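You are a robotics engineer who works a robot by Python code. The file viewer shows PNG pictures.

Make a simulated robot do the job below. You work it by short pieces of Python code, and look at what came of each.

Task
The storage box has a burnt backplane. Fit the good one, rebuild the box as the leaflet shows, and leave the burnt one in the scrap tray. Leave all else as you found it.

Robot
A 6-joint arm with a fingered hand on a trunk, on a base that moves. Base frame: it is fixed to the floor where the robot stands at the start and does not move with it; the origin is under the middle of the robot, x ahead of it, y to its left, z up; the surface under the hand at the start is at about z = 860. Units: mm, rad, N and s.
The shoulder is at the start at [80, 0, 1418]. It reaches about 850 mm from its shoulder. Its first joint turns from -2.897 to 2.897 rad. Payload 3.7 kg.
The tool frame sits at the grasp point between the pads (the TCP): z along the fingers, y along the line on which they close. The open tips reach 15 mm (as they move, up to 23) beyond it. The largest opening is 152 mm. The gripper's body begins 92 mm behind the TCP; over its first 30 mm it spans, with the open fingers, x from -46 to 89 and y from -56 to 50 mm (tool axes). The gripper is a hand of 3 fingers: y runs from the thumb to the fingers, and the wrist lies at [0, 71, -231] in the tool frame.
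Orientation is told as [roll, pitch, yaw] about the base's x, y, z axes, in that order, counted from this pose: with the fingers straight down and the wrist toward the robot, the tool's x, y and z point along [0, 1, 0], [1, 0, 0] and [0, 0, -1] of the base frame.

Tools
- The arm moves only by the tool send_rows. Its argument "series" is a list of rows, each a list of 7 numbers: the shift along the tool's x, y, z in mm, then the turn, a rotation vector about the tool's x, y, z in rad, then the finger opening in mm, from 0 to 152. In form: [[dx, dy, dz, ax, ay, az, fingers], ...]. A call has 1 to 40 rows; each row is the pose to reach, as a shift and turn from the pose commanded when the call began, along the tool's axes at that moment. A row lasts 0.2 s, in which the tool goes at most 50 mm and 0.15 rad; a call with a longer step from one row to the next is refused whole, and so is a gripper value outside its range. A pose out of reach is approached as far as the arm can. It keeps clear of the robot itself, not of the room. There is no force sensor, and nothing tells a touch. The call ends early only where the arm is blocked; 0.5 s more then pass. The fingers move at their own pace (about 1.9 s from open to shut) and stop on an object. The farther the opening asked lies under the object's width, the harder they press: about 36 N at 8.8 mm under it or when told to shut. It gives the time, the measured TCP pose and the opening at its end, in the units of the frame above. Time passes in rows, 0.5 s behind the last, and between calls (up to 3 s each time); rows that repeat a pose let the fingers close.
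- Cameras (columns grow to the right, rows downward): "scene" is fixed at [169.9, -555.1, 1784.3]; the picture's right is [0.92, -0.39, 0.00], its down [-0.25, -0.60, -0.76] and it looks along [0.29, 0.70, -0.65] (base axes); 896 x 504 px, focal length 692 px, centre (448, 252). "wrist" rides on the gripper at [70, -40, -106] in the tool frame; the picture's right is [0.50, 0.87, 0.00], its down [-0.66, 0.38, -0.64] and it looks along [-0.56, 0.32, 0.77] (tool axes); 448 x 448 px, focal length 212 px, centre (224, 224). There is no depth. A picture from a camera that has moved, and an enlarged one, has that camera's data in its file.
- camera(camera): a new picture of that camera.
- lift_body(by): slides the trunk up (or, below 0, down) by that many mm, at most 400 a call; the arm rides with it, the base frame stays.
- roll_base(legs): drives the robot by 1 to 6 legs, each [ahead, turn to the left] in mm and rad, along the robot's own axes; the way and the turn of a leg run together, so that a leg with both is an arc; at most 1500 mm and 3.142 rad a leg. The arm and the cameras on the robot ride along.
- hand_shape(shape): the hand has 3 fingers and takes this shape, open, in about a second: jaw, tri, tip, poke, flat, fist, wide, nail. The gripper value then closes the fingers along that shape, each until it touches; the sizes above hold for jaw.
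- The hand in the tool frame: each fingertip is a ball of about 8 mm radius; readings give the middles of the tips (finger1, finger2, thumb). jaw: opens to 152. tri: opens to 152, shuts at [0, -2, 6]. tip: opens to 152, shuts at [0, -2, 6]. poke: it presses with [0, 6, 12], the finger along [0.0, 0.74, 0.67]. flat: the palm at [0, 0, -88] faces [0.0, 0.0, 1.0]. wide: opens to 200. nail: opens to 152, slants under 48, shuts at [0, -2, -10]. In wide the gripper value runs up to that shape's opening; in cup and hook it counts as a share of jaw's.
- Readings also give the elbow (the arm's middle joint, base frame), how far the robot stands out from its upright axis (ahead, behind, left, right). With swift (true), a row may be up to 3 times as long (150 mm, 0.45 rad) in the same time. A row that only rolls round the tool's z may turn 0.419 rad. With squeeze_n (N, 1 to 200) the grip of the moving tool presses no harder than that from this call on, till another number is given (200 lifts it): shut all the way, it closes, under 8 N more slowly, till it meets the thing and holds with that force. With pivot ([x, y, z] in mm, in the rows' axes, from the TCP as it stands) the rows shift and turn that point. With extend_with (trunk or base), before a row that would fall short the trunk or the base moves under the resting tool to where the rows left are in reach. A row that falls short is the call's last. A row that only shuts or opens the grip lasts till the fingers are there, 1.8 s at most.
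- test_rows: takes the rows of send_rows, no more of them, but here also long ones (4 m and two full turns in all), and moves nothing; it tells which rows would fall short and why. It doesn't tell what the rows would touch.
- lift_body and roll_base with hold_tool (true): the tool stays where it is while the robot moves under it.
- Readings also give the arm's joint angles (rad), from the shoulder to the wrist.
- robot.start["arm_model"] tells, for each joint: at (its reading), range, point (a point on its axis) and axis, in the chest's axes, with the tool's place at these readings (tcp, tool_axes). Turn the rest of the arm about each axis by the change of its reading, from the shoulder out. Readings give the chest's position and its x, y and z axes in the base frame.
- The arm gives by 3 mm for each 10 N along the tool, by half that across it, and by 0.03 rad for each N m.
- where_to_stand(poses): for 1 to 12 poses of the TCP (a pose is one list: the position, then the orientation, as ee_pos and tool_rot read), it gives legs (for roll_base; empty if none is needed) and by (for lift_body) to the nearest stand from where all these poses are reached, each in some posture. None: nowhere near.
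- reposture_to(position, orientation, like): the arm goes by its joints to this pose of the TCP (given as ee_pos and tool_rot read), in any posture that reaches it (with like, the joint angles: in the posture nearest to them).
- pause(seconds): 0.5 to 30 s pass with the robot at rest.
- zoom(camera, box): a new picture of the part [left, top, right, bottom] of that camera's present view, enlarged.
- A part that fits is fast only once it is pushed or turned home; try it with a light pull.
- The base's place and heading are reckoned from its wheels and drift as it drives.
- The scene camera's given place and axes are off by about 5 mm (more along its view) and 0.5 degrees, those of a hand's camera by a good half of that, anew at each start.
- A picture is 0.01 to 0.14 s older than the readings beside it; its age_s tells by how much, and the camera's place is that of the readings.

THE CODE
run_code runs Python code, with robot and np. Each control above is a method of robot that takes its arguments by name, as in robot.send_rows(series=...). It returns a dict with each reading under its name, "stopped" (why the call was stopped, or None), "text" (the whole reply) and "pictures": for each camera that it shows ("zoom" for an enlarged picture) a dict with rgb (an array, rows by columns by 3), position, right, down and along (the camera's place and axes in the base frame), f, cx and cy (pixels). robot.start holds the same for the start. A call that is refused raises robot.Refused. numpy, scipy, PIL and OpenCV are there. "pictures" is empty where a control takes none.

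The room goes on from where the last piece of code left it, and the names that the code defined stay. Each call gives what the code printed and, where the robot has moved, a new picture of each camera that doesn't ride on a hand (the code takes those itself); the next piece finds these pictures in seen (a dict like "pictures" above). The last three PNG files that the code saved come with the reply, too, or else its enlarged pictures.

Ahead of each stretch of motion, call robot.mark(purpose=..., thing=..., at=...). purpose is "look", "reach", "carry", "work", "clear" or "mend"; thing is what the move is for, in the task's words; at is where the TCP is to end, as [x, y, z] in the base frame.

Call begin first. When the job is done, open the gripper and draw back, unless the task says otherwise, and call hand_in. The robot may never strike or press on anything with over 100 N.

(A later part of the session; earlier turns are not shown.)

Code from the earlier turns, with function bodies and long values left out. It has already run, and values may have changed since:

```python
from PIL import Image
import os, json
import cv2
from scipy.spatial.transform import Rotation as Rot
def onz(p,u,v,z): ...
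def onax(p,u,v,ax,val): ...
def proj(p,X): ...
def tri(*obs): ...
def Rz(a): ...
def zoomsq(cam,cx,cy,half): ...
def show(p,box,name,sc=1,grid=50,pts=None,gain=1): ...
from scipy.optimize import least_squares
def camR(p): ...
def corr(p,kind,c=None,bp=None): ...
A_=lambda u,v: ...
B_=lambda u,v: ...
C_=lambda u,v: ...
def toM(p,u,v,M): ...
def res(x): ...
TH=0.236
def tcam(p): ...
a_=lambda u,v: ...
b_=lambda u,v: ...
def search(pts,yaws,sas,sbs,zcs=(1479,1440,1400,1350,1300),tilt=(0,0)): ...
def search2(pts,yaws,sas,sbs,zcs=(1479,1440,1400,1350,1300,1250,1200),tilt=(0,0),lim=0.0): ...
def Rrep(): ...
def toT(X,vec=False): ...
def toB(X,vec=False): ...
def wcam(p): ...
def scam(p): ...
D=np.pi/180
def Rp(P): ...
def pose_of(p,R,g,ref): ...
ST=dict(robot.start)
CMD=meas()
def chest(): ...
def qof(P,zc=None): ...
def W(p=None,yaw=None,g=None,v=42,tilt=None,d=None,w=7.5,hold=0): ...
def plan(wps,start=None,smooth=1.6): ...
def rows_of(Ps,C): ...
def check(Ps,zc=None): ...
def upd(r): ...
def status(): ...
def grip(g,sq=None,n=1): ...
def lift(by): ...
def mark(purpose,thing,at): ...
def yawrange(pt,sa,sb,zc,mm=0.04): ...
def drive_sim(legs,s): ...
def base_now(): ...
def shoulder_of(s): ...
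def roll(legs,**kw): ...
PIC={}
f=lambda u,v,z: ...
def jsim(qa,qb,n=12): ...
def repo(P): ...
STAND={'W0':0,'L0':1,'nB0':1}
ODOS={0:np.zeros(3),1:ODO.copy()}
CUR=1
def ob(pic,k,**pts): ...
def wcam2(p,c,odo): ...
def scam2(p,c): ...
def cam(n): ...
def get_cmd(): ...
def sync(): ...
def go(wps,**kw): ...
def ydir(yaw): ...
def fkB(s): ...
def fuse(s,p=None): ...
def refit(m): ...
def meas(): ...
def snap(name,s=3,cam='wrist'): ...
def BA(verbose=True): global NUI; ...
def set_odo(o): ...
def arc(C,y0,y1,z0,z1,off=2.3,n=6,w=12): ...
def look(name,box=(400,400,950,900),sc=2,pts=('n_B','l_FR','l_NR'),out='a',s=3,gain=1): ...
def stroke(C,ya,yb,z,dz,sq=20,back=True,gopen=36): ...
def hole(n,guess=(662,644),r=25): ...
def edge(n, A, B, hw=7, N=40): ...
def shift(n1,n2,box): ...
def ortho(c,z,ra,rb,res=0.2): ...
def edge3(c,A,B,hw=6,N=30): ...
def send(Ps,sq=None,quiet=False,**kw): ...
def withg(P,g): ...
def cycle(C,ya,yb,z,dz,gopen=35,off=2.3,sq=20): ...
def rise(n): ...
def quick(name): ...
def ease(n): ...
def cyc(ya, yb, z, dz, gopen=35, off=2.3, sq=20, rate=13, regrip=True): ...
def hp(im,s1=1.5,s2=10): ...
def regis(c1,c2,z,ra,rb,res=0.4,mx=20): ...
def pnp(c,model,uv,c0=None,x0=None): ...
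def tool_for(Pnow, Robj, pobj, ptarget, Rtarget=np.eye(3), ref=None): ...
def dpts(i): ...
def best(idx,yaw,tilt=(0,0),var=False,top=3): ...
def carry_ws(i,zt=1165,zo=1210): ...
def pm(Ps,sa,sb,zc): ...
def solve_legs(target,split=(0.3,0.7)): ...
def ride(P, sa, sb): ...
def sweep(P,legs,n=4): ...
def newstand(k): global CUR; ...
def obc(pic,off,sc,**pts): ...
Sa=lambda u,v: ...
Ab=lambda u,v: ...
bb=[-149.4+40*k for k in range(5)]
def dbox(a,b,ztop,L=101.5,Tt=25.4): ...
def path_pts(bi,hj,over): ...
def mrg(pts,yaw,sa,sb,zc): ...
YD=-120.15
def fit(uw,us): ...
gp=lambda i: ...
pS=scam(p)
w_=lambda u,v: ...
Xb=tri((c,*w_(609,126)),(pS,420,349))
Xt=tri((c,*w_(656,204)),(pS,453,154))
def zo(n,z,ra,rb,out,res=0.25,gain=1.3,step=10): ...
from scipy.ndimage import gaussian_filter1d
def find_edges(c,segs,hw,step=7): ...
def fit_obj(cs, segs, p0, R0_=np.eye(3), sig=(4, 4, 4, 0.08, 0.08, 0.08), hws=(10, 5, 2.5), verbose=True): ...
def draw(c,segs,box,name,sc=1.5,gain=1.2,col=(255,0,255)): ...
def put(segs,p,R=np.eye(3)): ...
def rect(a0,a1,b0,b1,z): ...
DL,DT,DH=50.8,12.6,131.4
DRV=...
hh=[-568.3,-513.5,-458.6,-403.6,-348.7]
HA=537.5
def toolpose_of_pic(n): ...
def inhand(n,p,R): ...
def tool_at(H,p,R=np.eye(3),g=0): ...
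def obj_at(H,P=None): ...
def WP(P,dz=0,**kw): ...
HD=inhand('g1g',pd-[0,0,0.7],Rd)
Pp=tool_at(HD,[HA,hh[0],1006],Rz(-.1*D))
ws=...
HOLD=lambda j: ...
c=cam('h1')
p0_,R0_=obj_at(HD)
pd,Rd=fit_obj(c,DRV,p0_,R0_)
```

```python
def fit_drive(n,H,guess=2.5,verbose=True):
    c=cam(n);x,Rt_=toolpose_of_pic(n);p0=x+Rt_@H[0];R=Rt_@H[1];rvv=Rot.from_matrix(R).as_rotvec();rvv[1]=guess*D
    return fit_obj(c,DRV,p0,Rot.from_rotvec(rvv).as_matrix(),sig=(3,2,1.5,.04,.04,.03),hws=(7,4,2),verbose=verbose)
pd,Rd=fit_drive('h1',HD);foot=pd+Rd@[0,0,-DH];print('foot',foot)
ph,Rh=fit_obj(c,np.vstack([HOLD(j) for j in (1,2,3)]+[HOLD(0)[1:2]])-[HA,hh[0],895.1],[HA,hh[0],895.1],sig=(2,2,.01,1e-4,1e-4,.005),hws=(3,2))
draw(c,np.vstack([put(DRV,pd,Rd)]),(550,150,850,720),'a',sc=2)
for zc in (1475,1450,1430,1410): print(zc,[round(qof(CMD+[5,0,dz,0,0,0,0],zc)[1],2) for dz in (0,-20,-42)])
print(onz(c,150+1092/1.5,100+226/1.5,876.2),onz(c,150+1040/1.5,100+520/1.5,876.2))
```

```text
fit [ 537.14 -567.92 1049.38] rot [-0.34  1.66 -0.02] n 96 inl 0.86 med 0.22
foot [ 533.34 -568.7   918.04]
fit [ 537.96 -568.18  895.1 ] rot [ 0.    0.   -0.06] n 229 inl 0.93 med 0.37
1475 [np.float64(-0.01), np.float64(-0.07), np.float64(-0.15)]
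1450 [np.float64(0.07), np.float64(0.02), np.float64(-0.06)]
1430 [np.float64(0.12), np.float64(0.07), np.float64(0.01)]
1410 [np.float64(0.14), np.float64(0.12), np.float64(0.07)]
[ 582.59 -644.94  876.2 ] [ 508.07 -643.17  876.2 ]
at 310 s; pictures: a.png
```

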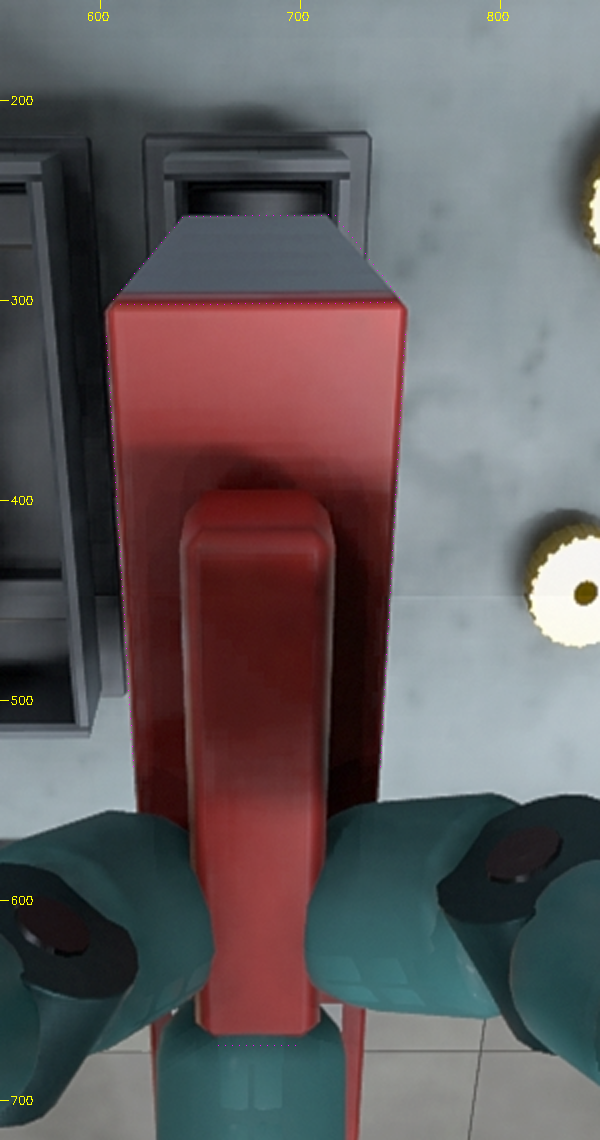

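```python
def lifth(by):
    r=robot.lift_body(by=float(by),hold_tool=True);upd(r);sync();status();return r
c0=CMD.copy();lifth(-62);print(c0,CMD)
dfoot=ph[:2]-foot[:2]+[0.5,0];dtop=ph[:2]-pd[:2]
zseat=1020.2
go([W([*(c0[:2]+dfoot),c0[2]-13],v=8),W([*(c0[:2]+dfoot),c0[2]-27],v=5),W([*(c0[:2]+dtop),zseat-0.8],v=5,hold=.5)])
snap('h1b',3);c=cam('h1b');pd,Rd=fit_drive('h1b',HD,0)
draw(c,np.vstack([put(DRV,pd,Rd),HOLD(0),HOLD(1)]),(400,150,950,720),'a',sc=1.8)
```

```text
t 311.4 stop None meas [ 527.51 -567.51 1062.02 -120.55    0.68   -2.61   12.2 ] err [-0.   -0.76  0.1  -0.22  0.13  0.04] trunk 1415.4 q [0.157, 1.031, 0.0, 0.75, 0.752, -1.883, 1.491] tips [[12.5, 7.4, 4.2], [-8.8, 5.1, 3.6], [-0.4, -11.9, 5.0]]
[ 528.01 -567.47 1062.26 -120.33    0.56   -2.62    0.  ] [ 527.51 -566.75 1061.93 -120.33    0.54   -2.65    0.  ]
rows 10 min margin 0.08 at row 9 [ 528.83 -567.72 1019.4  -120.33] q [0.15, 1.04, 0.0, 0.56, 0.72, -1.75, 1.36] max dq 0.05
t 313.6 stop None meas [ 525.48 -568.77 1037.37 -120.5     0.5    -3.61   13.1 ] err [-3.35 -1.04 17.97 -0.17 -0.05 -0.96] trunk 1415.0 q [0.162, 1.049, 0.0, 0.6, 0.735, -1.782, 1.389] tips [[12.5, 7.4, 4.2], [-8.8, 5.1, 3.6], [-0.4, -11.9, 5.0]]
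fit [ 535.5  -569.84 1025.07] rot [ 1.31 -3.57  0.4 ] n 106 inl 0.81 med 0.25
at 314 s; pictures: scene, a.png
```

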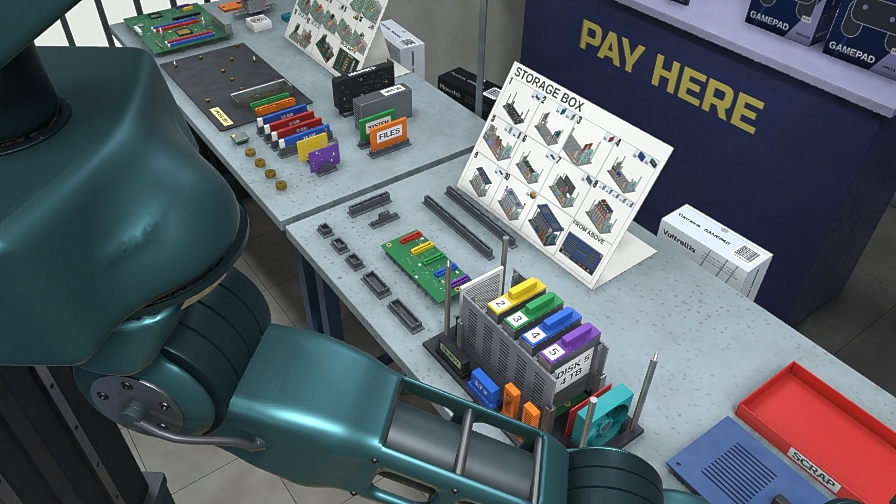

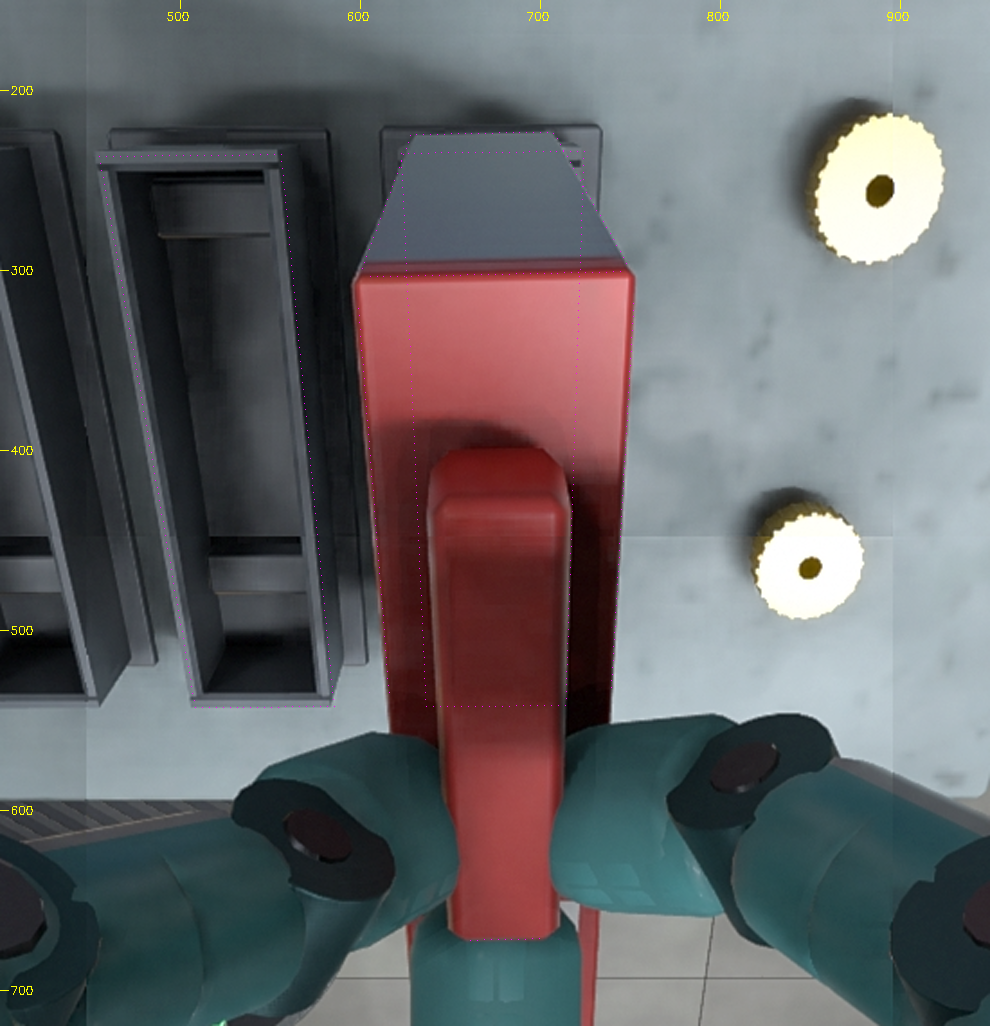

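```python
mark('mend','red drive',[529,-567.7,1050])
go([W([None,None,1049],v=10,hold=1)])
snap('h1c',3);c=cam('h1c')
p=zoomsq('wrist',224,90,37);p['st']=dict(ST);refit(p);PIC['h1z']=p;STAND['h1z']=CUR
show(p,[0,0,448,448],'b',sc=2.4,grid=50,gain=1.3)
pd,Rd=fit_drive('h1c',HD,-2.5);print('foot',pd+Rd@[0,0,-DH])
draw(c,np.vstack([put(DRV,pd,Rd),HOLD(0),HOLD(1)]),(400,150,950,720),'a',sc=1.8)
show(PIC['lid5'],[400,800,950,1080],'c',sc=2.5,gain=1.3)
```

```text
rows 6 min margin 0.01 at row 0 [ 528.83 -567.72 1022.31 -120.33] q [0.15, 1.13, 0.0, 0.37, 0.71, -1.67, 1.3] max dq 0.08
t 315.3 stop None meas [ 527.73 -569.32 1048.58 -120.54    0.74   -2.68   12.9 ] err [-1.1  -1.6  -0.42 -0.21  0.2  -0.04] trunk 1414.8 q [0.159, 1.03, 0.0, 0.707, 0.744, -1.85, 1.457] tips [[12.5, 7.4, 4.2], [-8.0, 5.7, 3.6], [-0.4, -11.9, 5.0]]
fit [ 537.6  -570.36 1034.45] rot [-0.37 -1.88  0.16] n 99 inl 0.90 med 0.22
foot [ 541.91 -571.21  903.12]
at 315 s; pictures: scene, b.png, a.png, c.png
```

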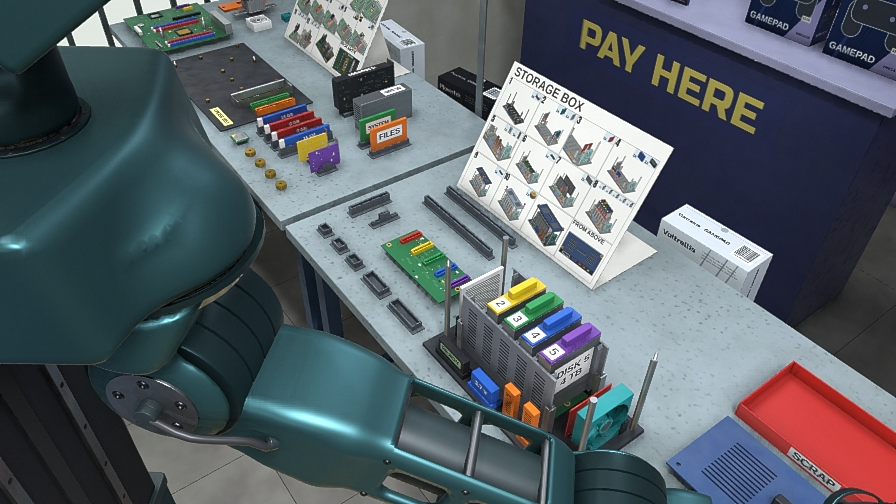

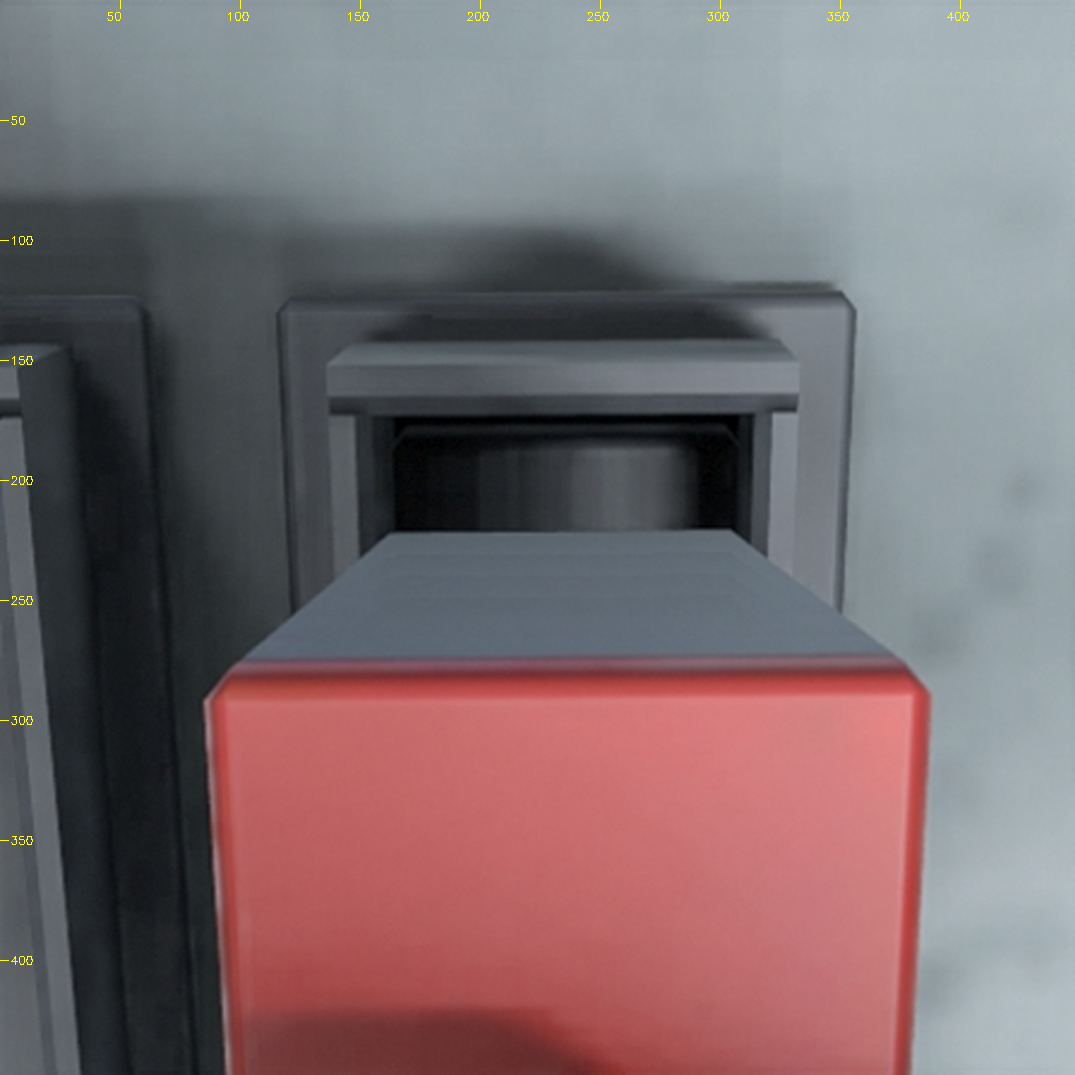

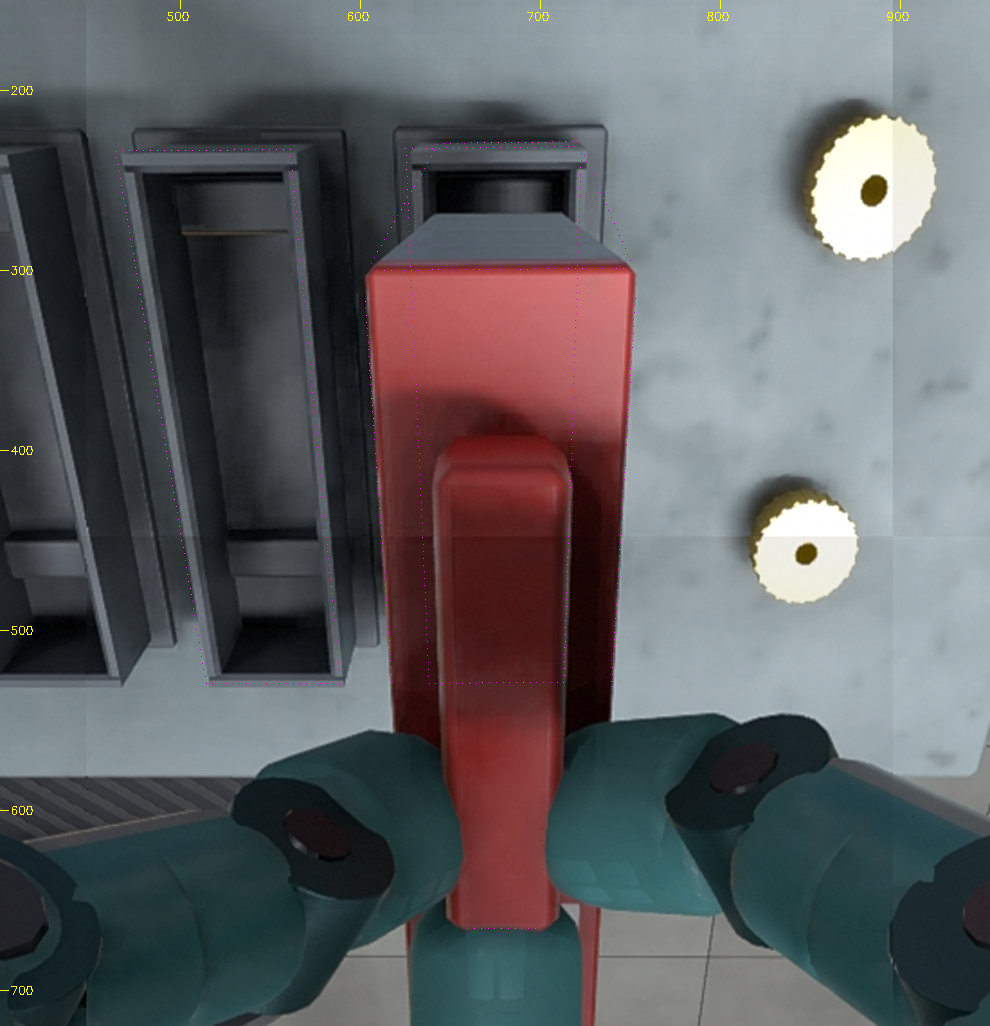

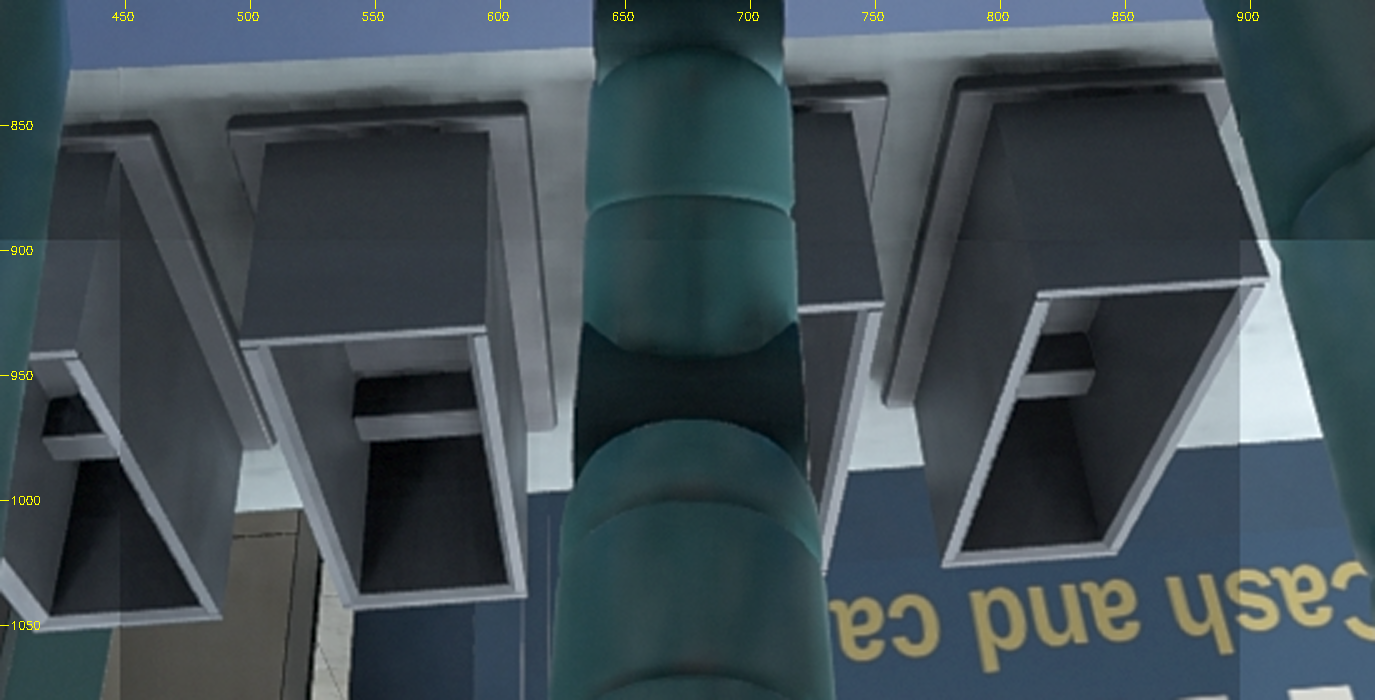

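```python
cz=cam('h1z');f=lambda u,v,z:onz(cz,u/2.4,v/2.4,z)
print('rim outer',f(328,365,895.1),f(800,363,895.1),'flat inner',f(560,396,895.1),'chamfer foot',f(560,412,893),'side flats',f(356,440,895.1),f(772,440,895.1))
for z in (899,900.4,902): print(z,f(388,533,z),f(733,531,z))
# is it swinging?
for k in range(3):
    p=zoomsq('wrist',224,90,37);g=p['rgb'][:,230:250].astype(float).mean((1,2));print(np.argmax(np.diff(g[205:260]))+205,end=' ')
```

```text
rim outer [ 590.96 -552.87  895.1 ] [ 590.82 -585.86  895.1 ] flat inner [ 589.03 -569.1   895.1 ] chamfer foot [ 587.97 -569.08  893.  ] side flats [ 586.56 -554.64  895.1 ] [ 586.34 -584.08  895.1 ]
899 [ 581.3  -556.91  899.  ] [ 581.24 -581.33  899.  ]
900.4 [ 581.42 -556.99  900.4 ] [ 581.36 -581.27  900.4 ]
902 [ 581.56 -557.07  902.  ] [ 581.5  -581.21  902.  ]
221 221 221
at 315 s; pictures: 772_zoom.png, 773_zoom.png, 774_zoom.png
```

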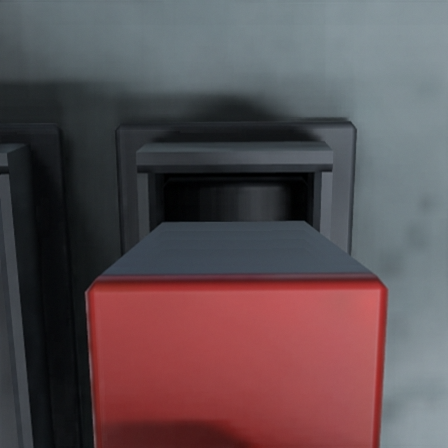

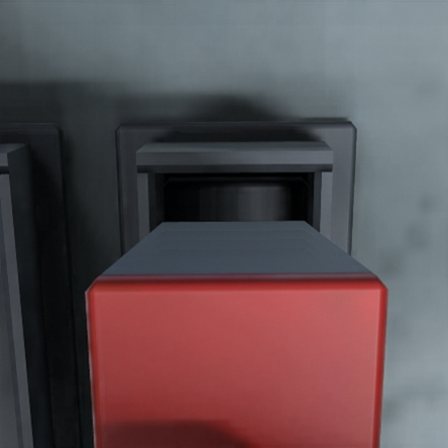

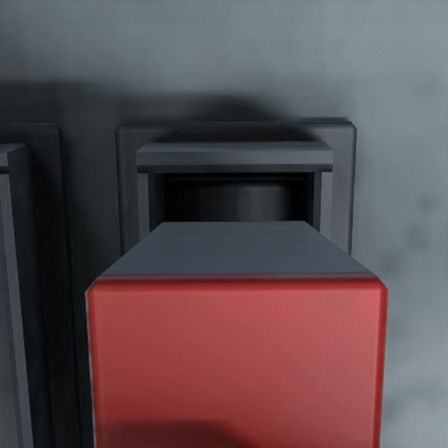

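```python
for wd in (12.4,12.6,12.7):
    modl=np.array([[DL,wd,-4],[DL,-wd,-4],[DL,wd,-DH],[DL,-wd,-DH]])+[537,-569,1034]
    x,T,e=pnp(cz,modl,np.array([(243,662),(902,657),(388,533),(733,531)])/2.4,c0=[537,-569,1034]);print(wd,T([537,-569,1034]),x[3:]/D,e,T(modl)[2:])
cg=cam('g1g');show(cg,[590,230,770,330],'a',sc=6,grid=10)
show(cam('h1c'),[590,230,770,330],'b',sc=6,grid=10);os.remove('c.png')
```

```text
12.4 [ 537.53 -570.41 1029.31] [ 0.6   3.19 -0.09] 0.11665341164180631 [[ 580.97 -556.7   895.42]
 [ 580.92 -581.5   895.16]]
12.6 [ 537.25 -570.4  1026.98] [ 0.6   3.16 -0.09] 0.6040115821918448 [[ 580.76 -556.48  893.11]
 [ 580.71 -581.68  892.85]]
12.7 [ 537.12 -570.39 1025.81] [ 0.6   3.14 -0.09] 0.8600234022015911 [[ 580.66 -556.37  891.96]
 [ 580.61 -581.77  891.69]]
at 315 s; pictures: a.png, b.png
```

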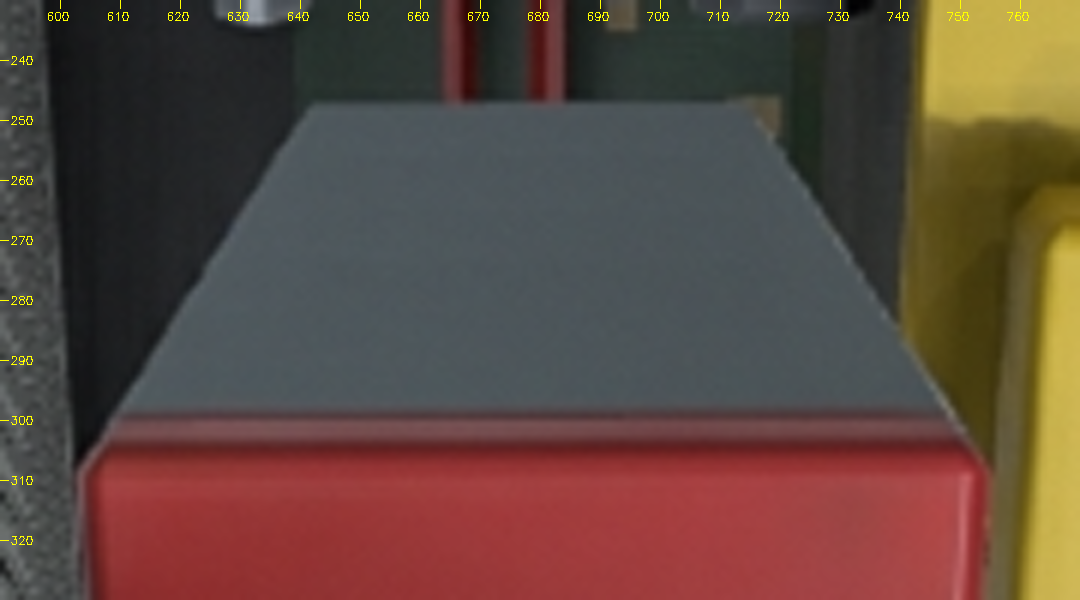

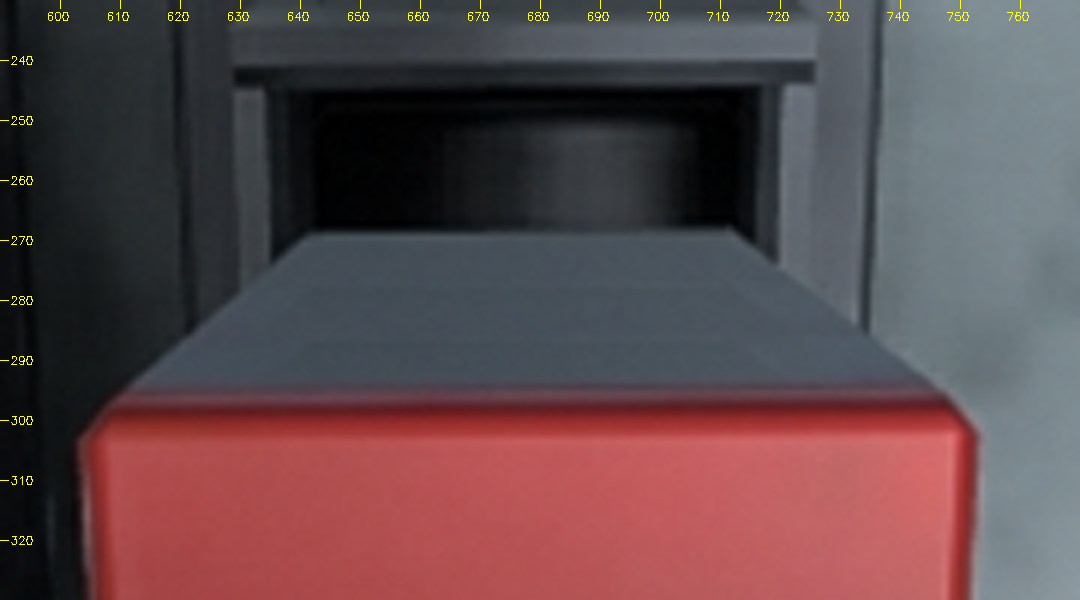

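```python
mark('carry','red drive',[528,-567.7,1020])
go([W(d=[2.5,0,-2],v=3),W(d=[0.5,0,-5.5],v=3),W(d=[5,0,0],v=3),W(d=[0,0,-5],v=3,hold=.3)],smooth=.8)
def zlook(name,cx=224,cy=90,half=37,out='b',sc=2):
    p=zoomsq('wrist',cx,cy,half);p['st']=dict(ST);refit(p);PIC[name]=p;STAND[name]=CUR
    show(p,[0,0,448,448],out,sc=sc,grid=50,gain=1.3);return cam(name)
cz=zlook('z');os.remove('a.png')
```

```text
rows 8 min margin 0.09 at row 7 [ 536.83 -567.72 1036.5  -120.33] q [0.14, 1.07, 0.0, 0.58, 0.73, -1.77, 1.4] max dq 0.03
t 317.2 stop None meas [ 537.51 -568.5  1036.29 -120.47    0.71   -2.55   12.8 ] err [ 0.68 -0.77 -0.21 -0.14  0.17  0.09] trunk 1414.8 q [0.145, 1.084, 0.0, 0.539, 0.726, -1.758, 1.389] tips [[12.5, 7.4, 4.2], [-8.0, 5.7, 3.6], [-0.4, -11.9, 5.0]]
at 317 s; pictures: scene, b.png
```

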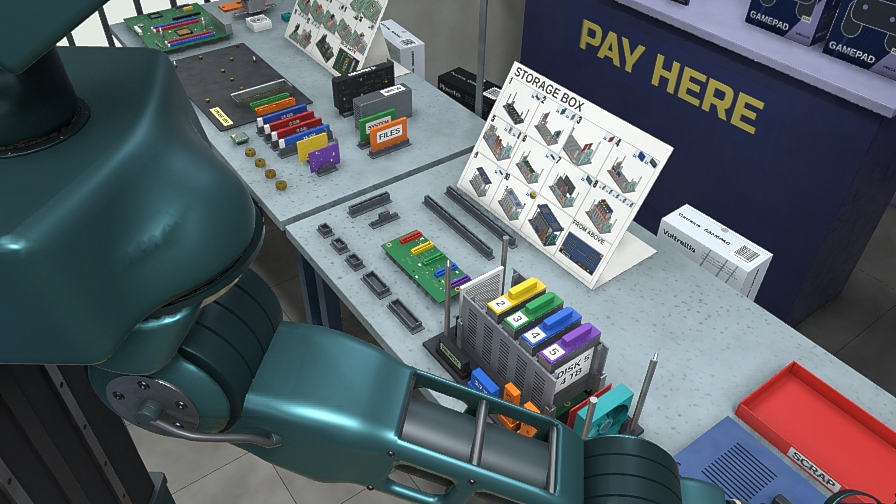

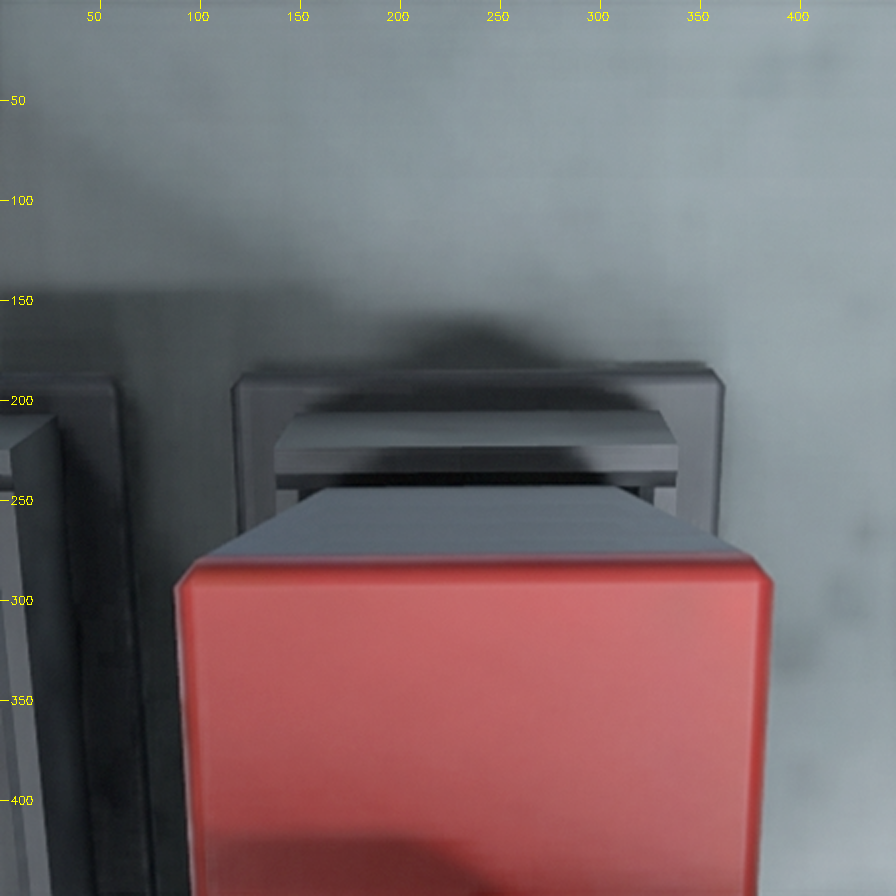

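```python
go([W([528.5,-567.9,1033],v=4),W([None,None,1029],v=4)],smooth=.8)
e=meas()-CMD
if e[2]<2:
    go([W([None,None,1019.5],v=4,hold=.3)],smooth=.8)
snap('h1d',3);c=cam('h1d');pd,Rd=fit_drive('h1d',HD,0)
draw(c,np.vstack([put(DRV,pd,Rd),HOLD(0),HOLD(1)]),(400,150,950,720),'a',sc=1.8);os.remove('b.png')
```

```text
rows 5 min margin 0.09 at row 0 [ 535.11 -567.76 1035.78 -120.33] q [0.15, 1.06, 0.0, 0.59, 0.73, -1.78, 1.4] max dq 0.03
t 319.3 stop None meas [ 527.7  -568.76 1028.58 -120.53    0.74   -2.8    12.9 ] err [-0.8  -0.86 -0.42 -0.2   0.19 -0.16] trunk 1414.8 q [0.159, 1.025, 0.0, 0.641, 0.733, -1.796, 1.407] tips [[12.5, 7.4, 4.2], [-8.0, 5.7, 3.6], [-0.4, -11.9, 5.0]]
rows 4 min margin 0.10 at row 3 [ 528.5  -567.9  1019.5  -120.33] q [0.15, 1.03, 0.0, 0.6, 0.72, -1.77, 1.38] max dq 0.02
t 320.6 stop None meas [ 528.21 -567.89 1021.23 -120.49    0.73   -2.85   12.9 ] err [-0.29  0.01  1.73 -0.16  0.18 -0.2 ] trunk 1414.8 q [0.157, 1.03, 0.0, 0.599, 0.728, -1.768, 1.382] tips [[12.5, 7.4, 4.2], [-8.0, 5.7, 3.6], [-0.4, -11.9, 5.0]]
fit [ 538.22 -568.83 1009.51] rot [ 0.22  0.6  -0.09] n 100 inl 0.91 med 0.17
at 321 s; pictures: scene, a.png
```

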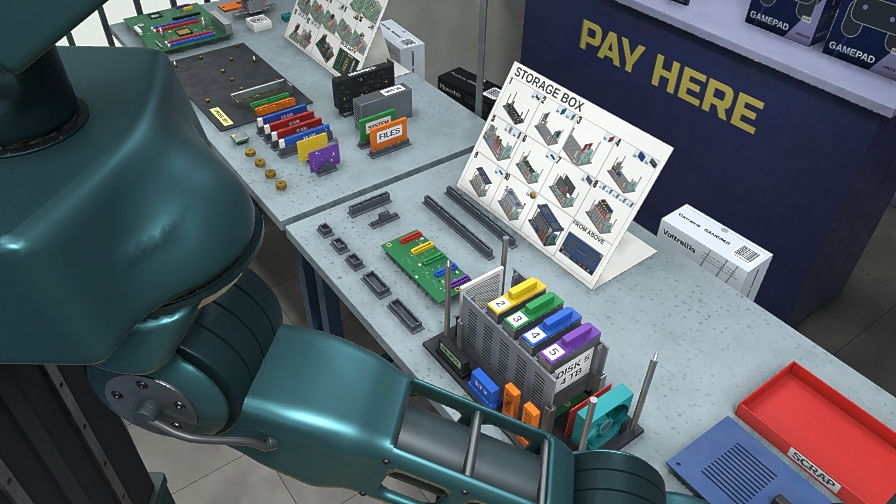

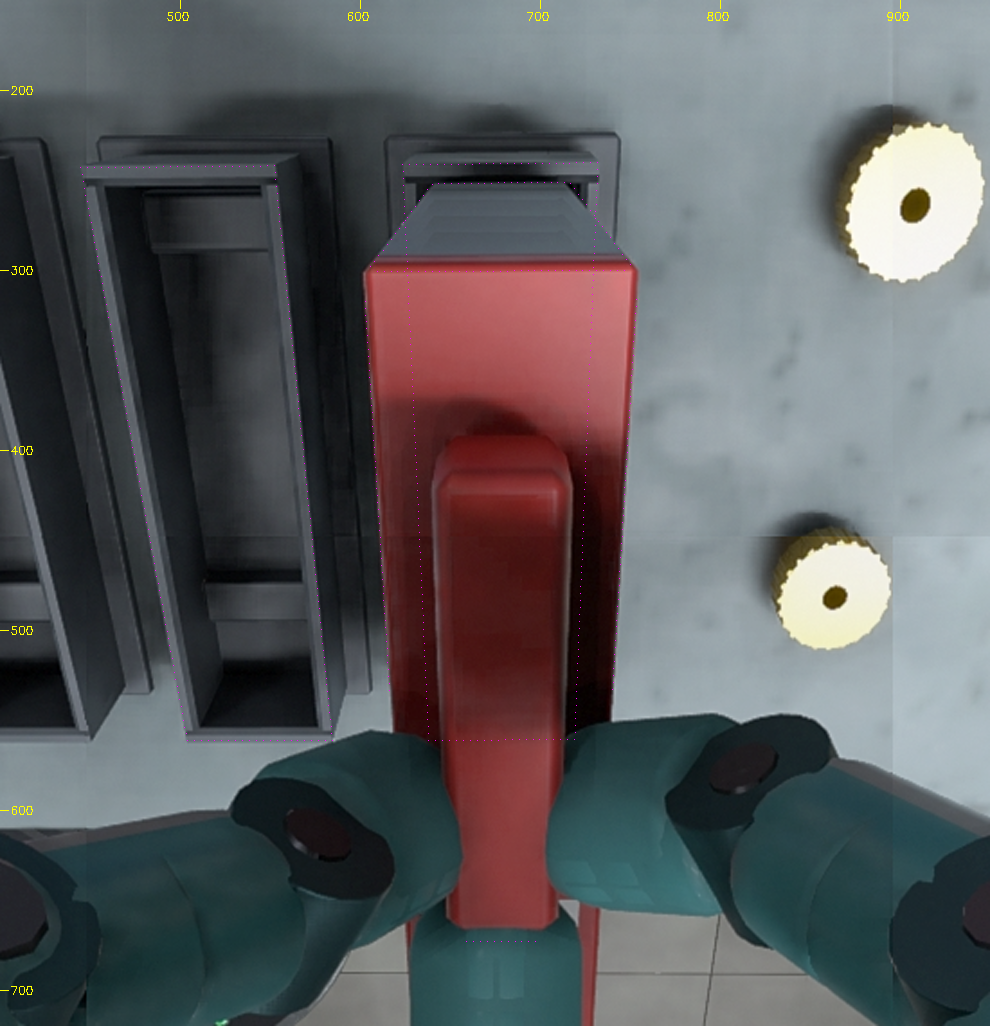

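```python
def release(thing,g=28):
    mark('clear',thing,CMD[:3]+[0,0,25]);send([withg(CMD,g)],quiet=True)
CAPS=lambda i:put(rect(-DL,DL,-DT,DT,-.8),[588,bb[i],1020.2],Rz(-.15*D))
TAB=lambda i:put([[(-14.6,-4,13.8),(-14.6,4,13.8)],[(-12,6,12),(33,6,12)],[(-12,-6,12),(33,-6,12)]],[588,bb[i],1020.2])
def hover_check(i,name,out='a'):
    snap(name,3);c=cam(name)
    sg=np.vstack([CAPS(i),TAB(i)[:1]])-[588,bb[i],1020.2]
    p,R=fit_obj(c,sg,[588,bb[i],1020.2],sig=(2,2,.01,1e-4,1e-4,.005),hws=(6,3,2))
    draw(c,put(sg,p,R),(350,200,1050,800),out,sc=1.3);return p
release('red drive')
go([W(d=[0,0,22],v=14)],smooth=1)
lift(60)
mark('reach','yellow drive',gp(3))
go([W([580,-290,1100],yaw=-124,tilt=(0,0),g=27),W(gp(3)+[0,-20,50],yaw=YD),W(gp(3)+[0,0,19],v=16,hold=.3)])
p=hover_check(3,'g2')
```

```text
rows 3 min margin 0.08 at row 0 [ 528.5  -567.9  1025.   -120.33] q [0.15, 1.05, 0.0, 0.56, 0.72, -1.75, 1.37] max dq 0.06
t 324.1 stop None meas [ 529.73 -568.83 1041.05 -120.47    0.66   -2.75   27.2 ] err [ 1.23 -0.93 -0.45 -0.14  0.12 -0.1 ] trunk 1414.3 q [0.157, 1.037, 0.0, 0.66, 0.737, -1.819, 1.429] tips [[18.5, 10.9, 6.1], [-18.8, 11.1, 6.7], [0.3, -22.8, 5.8]]
t 325.4 stop None meas [ 528.37 -568.41 1099.66 -120.45    0.66   -2.72   27.2 ] err [-0.13 -0.51 -1.84 -0.12  0.12 -0.07] trunk 1472.5 q [0.157, 1.037, 0.0, 0.663, 0.737, -1.822, 1.431] tips [[18.5, 10.9, 6.1], [-18.8, 11.1, 6.7], [0.3, -22.8, 5.8]]
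rows 17 min margin 0.10 at row 2 [ 545.   -478.86 1101.02 -121.51] q [0.01, 0.82, 0.0, 1.13, 0.77, -1.91, 1.74] max dq 0.20
t 329.1 stop None meas [ 582.4   -28.66 1053.29 -120.4    -0.18   -0.2    26.4 ] err [ 0.1  -0.06 -1.01 -0.25 -0.18 -0.2 ] trunk 1472.8 q [-0.915, 0.618, 0.0, 1.353, 0.466, -1.443, 2.435] tips [[18.5, 10.9, 6.1], [-18.8, 11.1, 6.7], [0.1, -22.7, 6.3]]
fit [ 588.81  -28.26 1020.2 ] rot [-0.    0.    0.02] n 84 inl 0.63 med 0.28
at 329 s; pictures: scene, a.png
```

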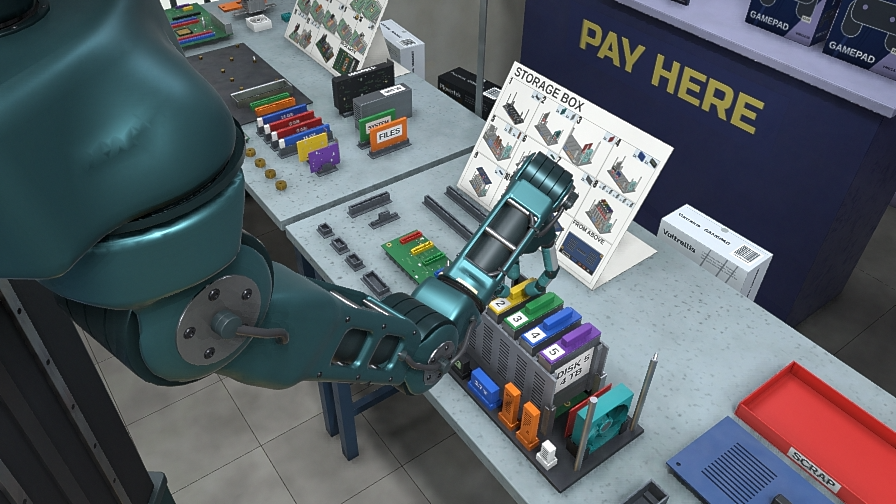

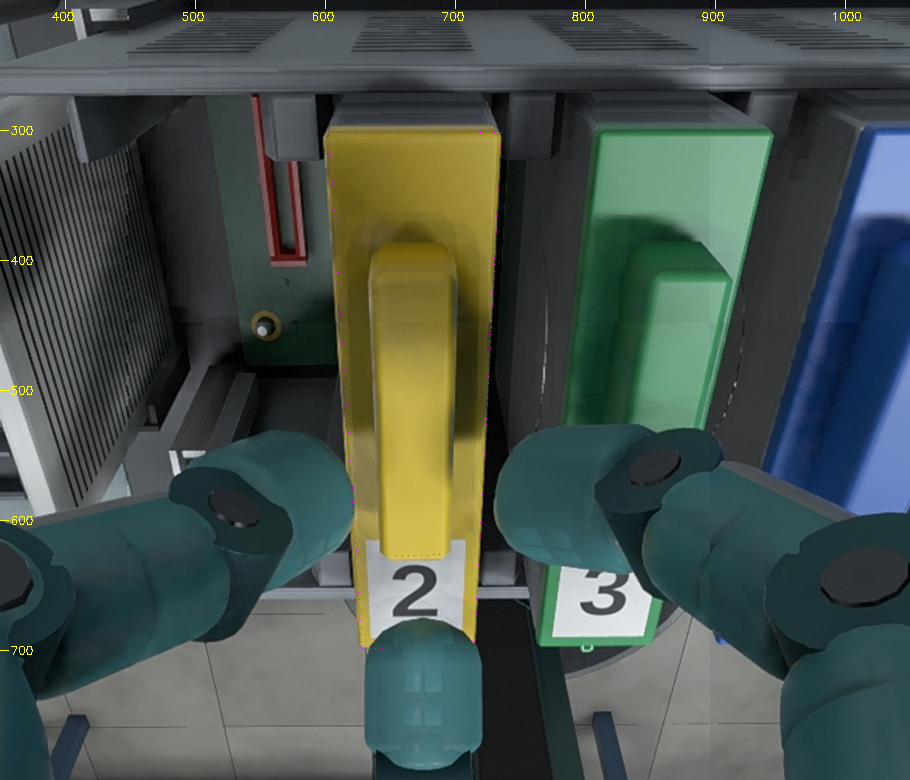

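```python
NAMES={4:'red drive',3:'yellow drive',2:'green drive',1:'blue drive',0:'purple drive'}
def pick_drive(i,p):
    g_=np.array([p[0]-5.7,p[1]+(0.8 if i>0 else 0),1035.3])
    go([W(g_+[0,0,9],g=27,v=9),W(g_,v=5,hold=.2)],smooth=1.2)
    grip(0,sq=36,n=2)
    rr=np.linalg.norm(np.array(ST['fingertips'])[:,:2],axis=1)
    assert rr.min()>8.5 and rr.max()<18,rr
    mark('work',NAMES[i],g_+[0,0,14])
    go([W(g_+[-0.8,0,14],v=4)],smooth=.6)
    e=meas()-CMD;assert e[2]>-4 and ST['finger_gap']>8,(e,ST['finger_gap'])
    return g_
def carry_drive(i,j,g_):
    hv=np.array([530.6,hh[j]+0.8,1049.5]);mark('carry',NAMES[i],[528.5,hh[j],1021])
    up=[W(g_+[-1.8,0,35],v=16),W([None,None,1175],v=28),W([None,None,1214],v=28)]
    go(up+[W([583,-245,1216],yaw=-132,v=36),W([565,-315,1205],yaw=-131,v=36),W(hv+[0,0,45],yaw=-120.1,v=34),W(hv+[0,0,12],v=14),W(hv,v=6,hold=1)],smooth=2)
def foot_row(c,u=676):
    g=cv2.cvtColor(c['rgb'][150:340,u-8:u+8],cv2.COLOR_RGB2LAB).astype(float).mean(1)
    chroma=np.hypot(g[:,1]-128,g[:,2]-128);k=np.where(chroma[100:]>17)[0][0]+100
    d=np.linalg.norm(gaussian_filter1d(g,0.9,axis=0,order=1),axis=1);j=k-9
    while j>2 and d[j]<2.2:j-=1
    while d[j-1]>d[j]:j-=1
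    return 150+j+.5,150+k
H0=(np.array([8.1,-3.6,14.9]),None)
def drive_pose(name,out='a',extra=None,verbose=True):
    c=cam(name);x,Rt_=toolpose_of_pic(name);p0=x+Rt_@H0[0];v,k=foot_row(c)
    zf=p0[2]-DH-2;X=onz(c,676,v,zf);pit=-np.arcsin((X[0]-p0[0]-DL)/DH)
    R=Rot.from_rotvec([0,pit,0]).as_matrix()@Rz((CMD[3]+120)*D)
    sg=[s for n,s in enumerate(DRV) if n!=3]+[[(DL,-DT+2,-4.3),(DL,DT-2,-4.3)]]
    p,R=fit_obj(c,sg,p0,R,sig=(2,2,.3,.03,.02,.02),hws=(4,2.5,1.5),verbose=verbose)
    far=p+R@[DL,0,-DH];near=p+R@[-DL,0,-DH]
    draw(c,put(sg,p,R) if extra is None else np.vstack([put(sg,p,R),extra]),(520,170,840,420),out,sc=3)
    return p,R,far,near
def holder_pose(name,j):
    sg=[[(54,-15,0),(54,15,0)],[(47,16.5,0),(53,16.5,0)],[(47,-16.5,0),(53,-16.5,0)]]
    for k in (j+1,j+2):
        if k<5: sg+=list(np.array(HOLD(k))-[HA,hh[j],895.1])
    return fit_obj(cam(name),sg,[HA,hh[j],895.1],sig=(2,2,.01,1e-4,1e-4,.003),hws=(3,2))[0]
g_=pick_drive(3,p);carry_drive(3,1,g_)
snap('h2',3);ph=holder_pose('h2',1);pd,Rd,far,near=drive_pose('h2',extra=np.array(HOLD(1))+ph-[HA,hh[1],895.1]);print(far-ph,near-ph)
```

```text
rows 5 min margin 0.57 at row 0 [ 582.55  -28.25 1051.21 -120.15] q [-0.91, 0.62, 0.0, 1.34, 0.47, -1.44, 2.43] max dq 0.02
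t 330.4 stop None meas [ 583.78  -27.84 1036.02 -120.28   -0.27   -0.26   26.3 ] err [ 0.67 -0.39  0.72 -0.13 -0.27 -0.26] trunk 1473.0 q [-0.918, 0.609, 0.0, 1.299, 0.468, -1.386, 2.407] tips [[18.4, 10.3, 6.0], [-18.8, 11.1, 6.7], [0.1, -22.7, 6.3]]
t 331.7 stop None meas [ 581.2   -27.61 1034.18 -120.33   -0.11    0.03   12.3 ] err [-1.91 -0.15 -1.12 -0.18 -0.11  0.03] trunk 1472.9 q [-0.918, 0.604, 0.0, 1.302, 0.471, -1.388, 2.409] tips [[12.4, 6.6, 5.2], [-11.2, 6.2, 5.6], [-0.7, -11.9, 4.9]]
rows 5 min margin 0.58 at row 4 [ 582.31  -27.46 1049.3  -120.15] q [-0.92, 0.62, 0.0, 1.33, 0.47, -1.43, 2.43] max dq 0.01
t 333.3 stop None meas [ 583.43  -27.85 1048.07 -120.39   -0.1    -0.03   12.2 ] err [ 1.12 -0.39 -1.23 -0.24 -0.1  -0.03] trunk 1472.4 q [-0.916, 0.618, 0.0, 1.333, 0.468, -1.426, 2.428] tips [[12.4, 6.6, 5.2], [-11.2, 6.2, 5.6], [-0.7, -11.9, 4.9]]
rows 29 min margin -0.01 at row 15 [ 564.19 -322.06 1199.04 -130.41] q [-0.3, 0.78, 0.0, 1.64, 0.73, -2.02, 2.39] max dq 0.14
t 339.7 stop None meas [ 532.57 -514.35 1049.95 -120.24    0.08   -0.1    12.4 ] err [ 1.97 -1.65  0.45 -0.14  0.08 -0.1 ] trunk 1473.0 q [0.066, 0.867, 0.0, 0.845, 0.707, -1.796, 1.52] tips [[12.4, 6.6, 5.2], [-9.7, 6.1, 4.0], [-0.7, -11.9, 4.9]]
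fit [ 537.68 -513.3   895.1 ] rot [ 0.   -0.   -0.11] n 165 inl 0.86 med 0.45
fit [ 541.11 -514.93 1035.14] rot [0.26 2.62 0.01] n 95 inl 0.68 med 0.53
[48.16 -1.02  6.45] [-53.33  -1.05  11.1 ]
at 340 s; pictures: scene, a.png
```

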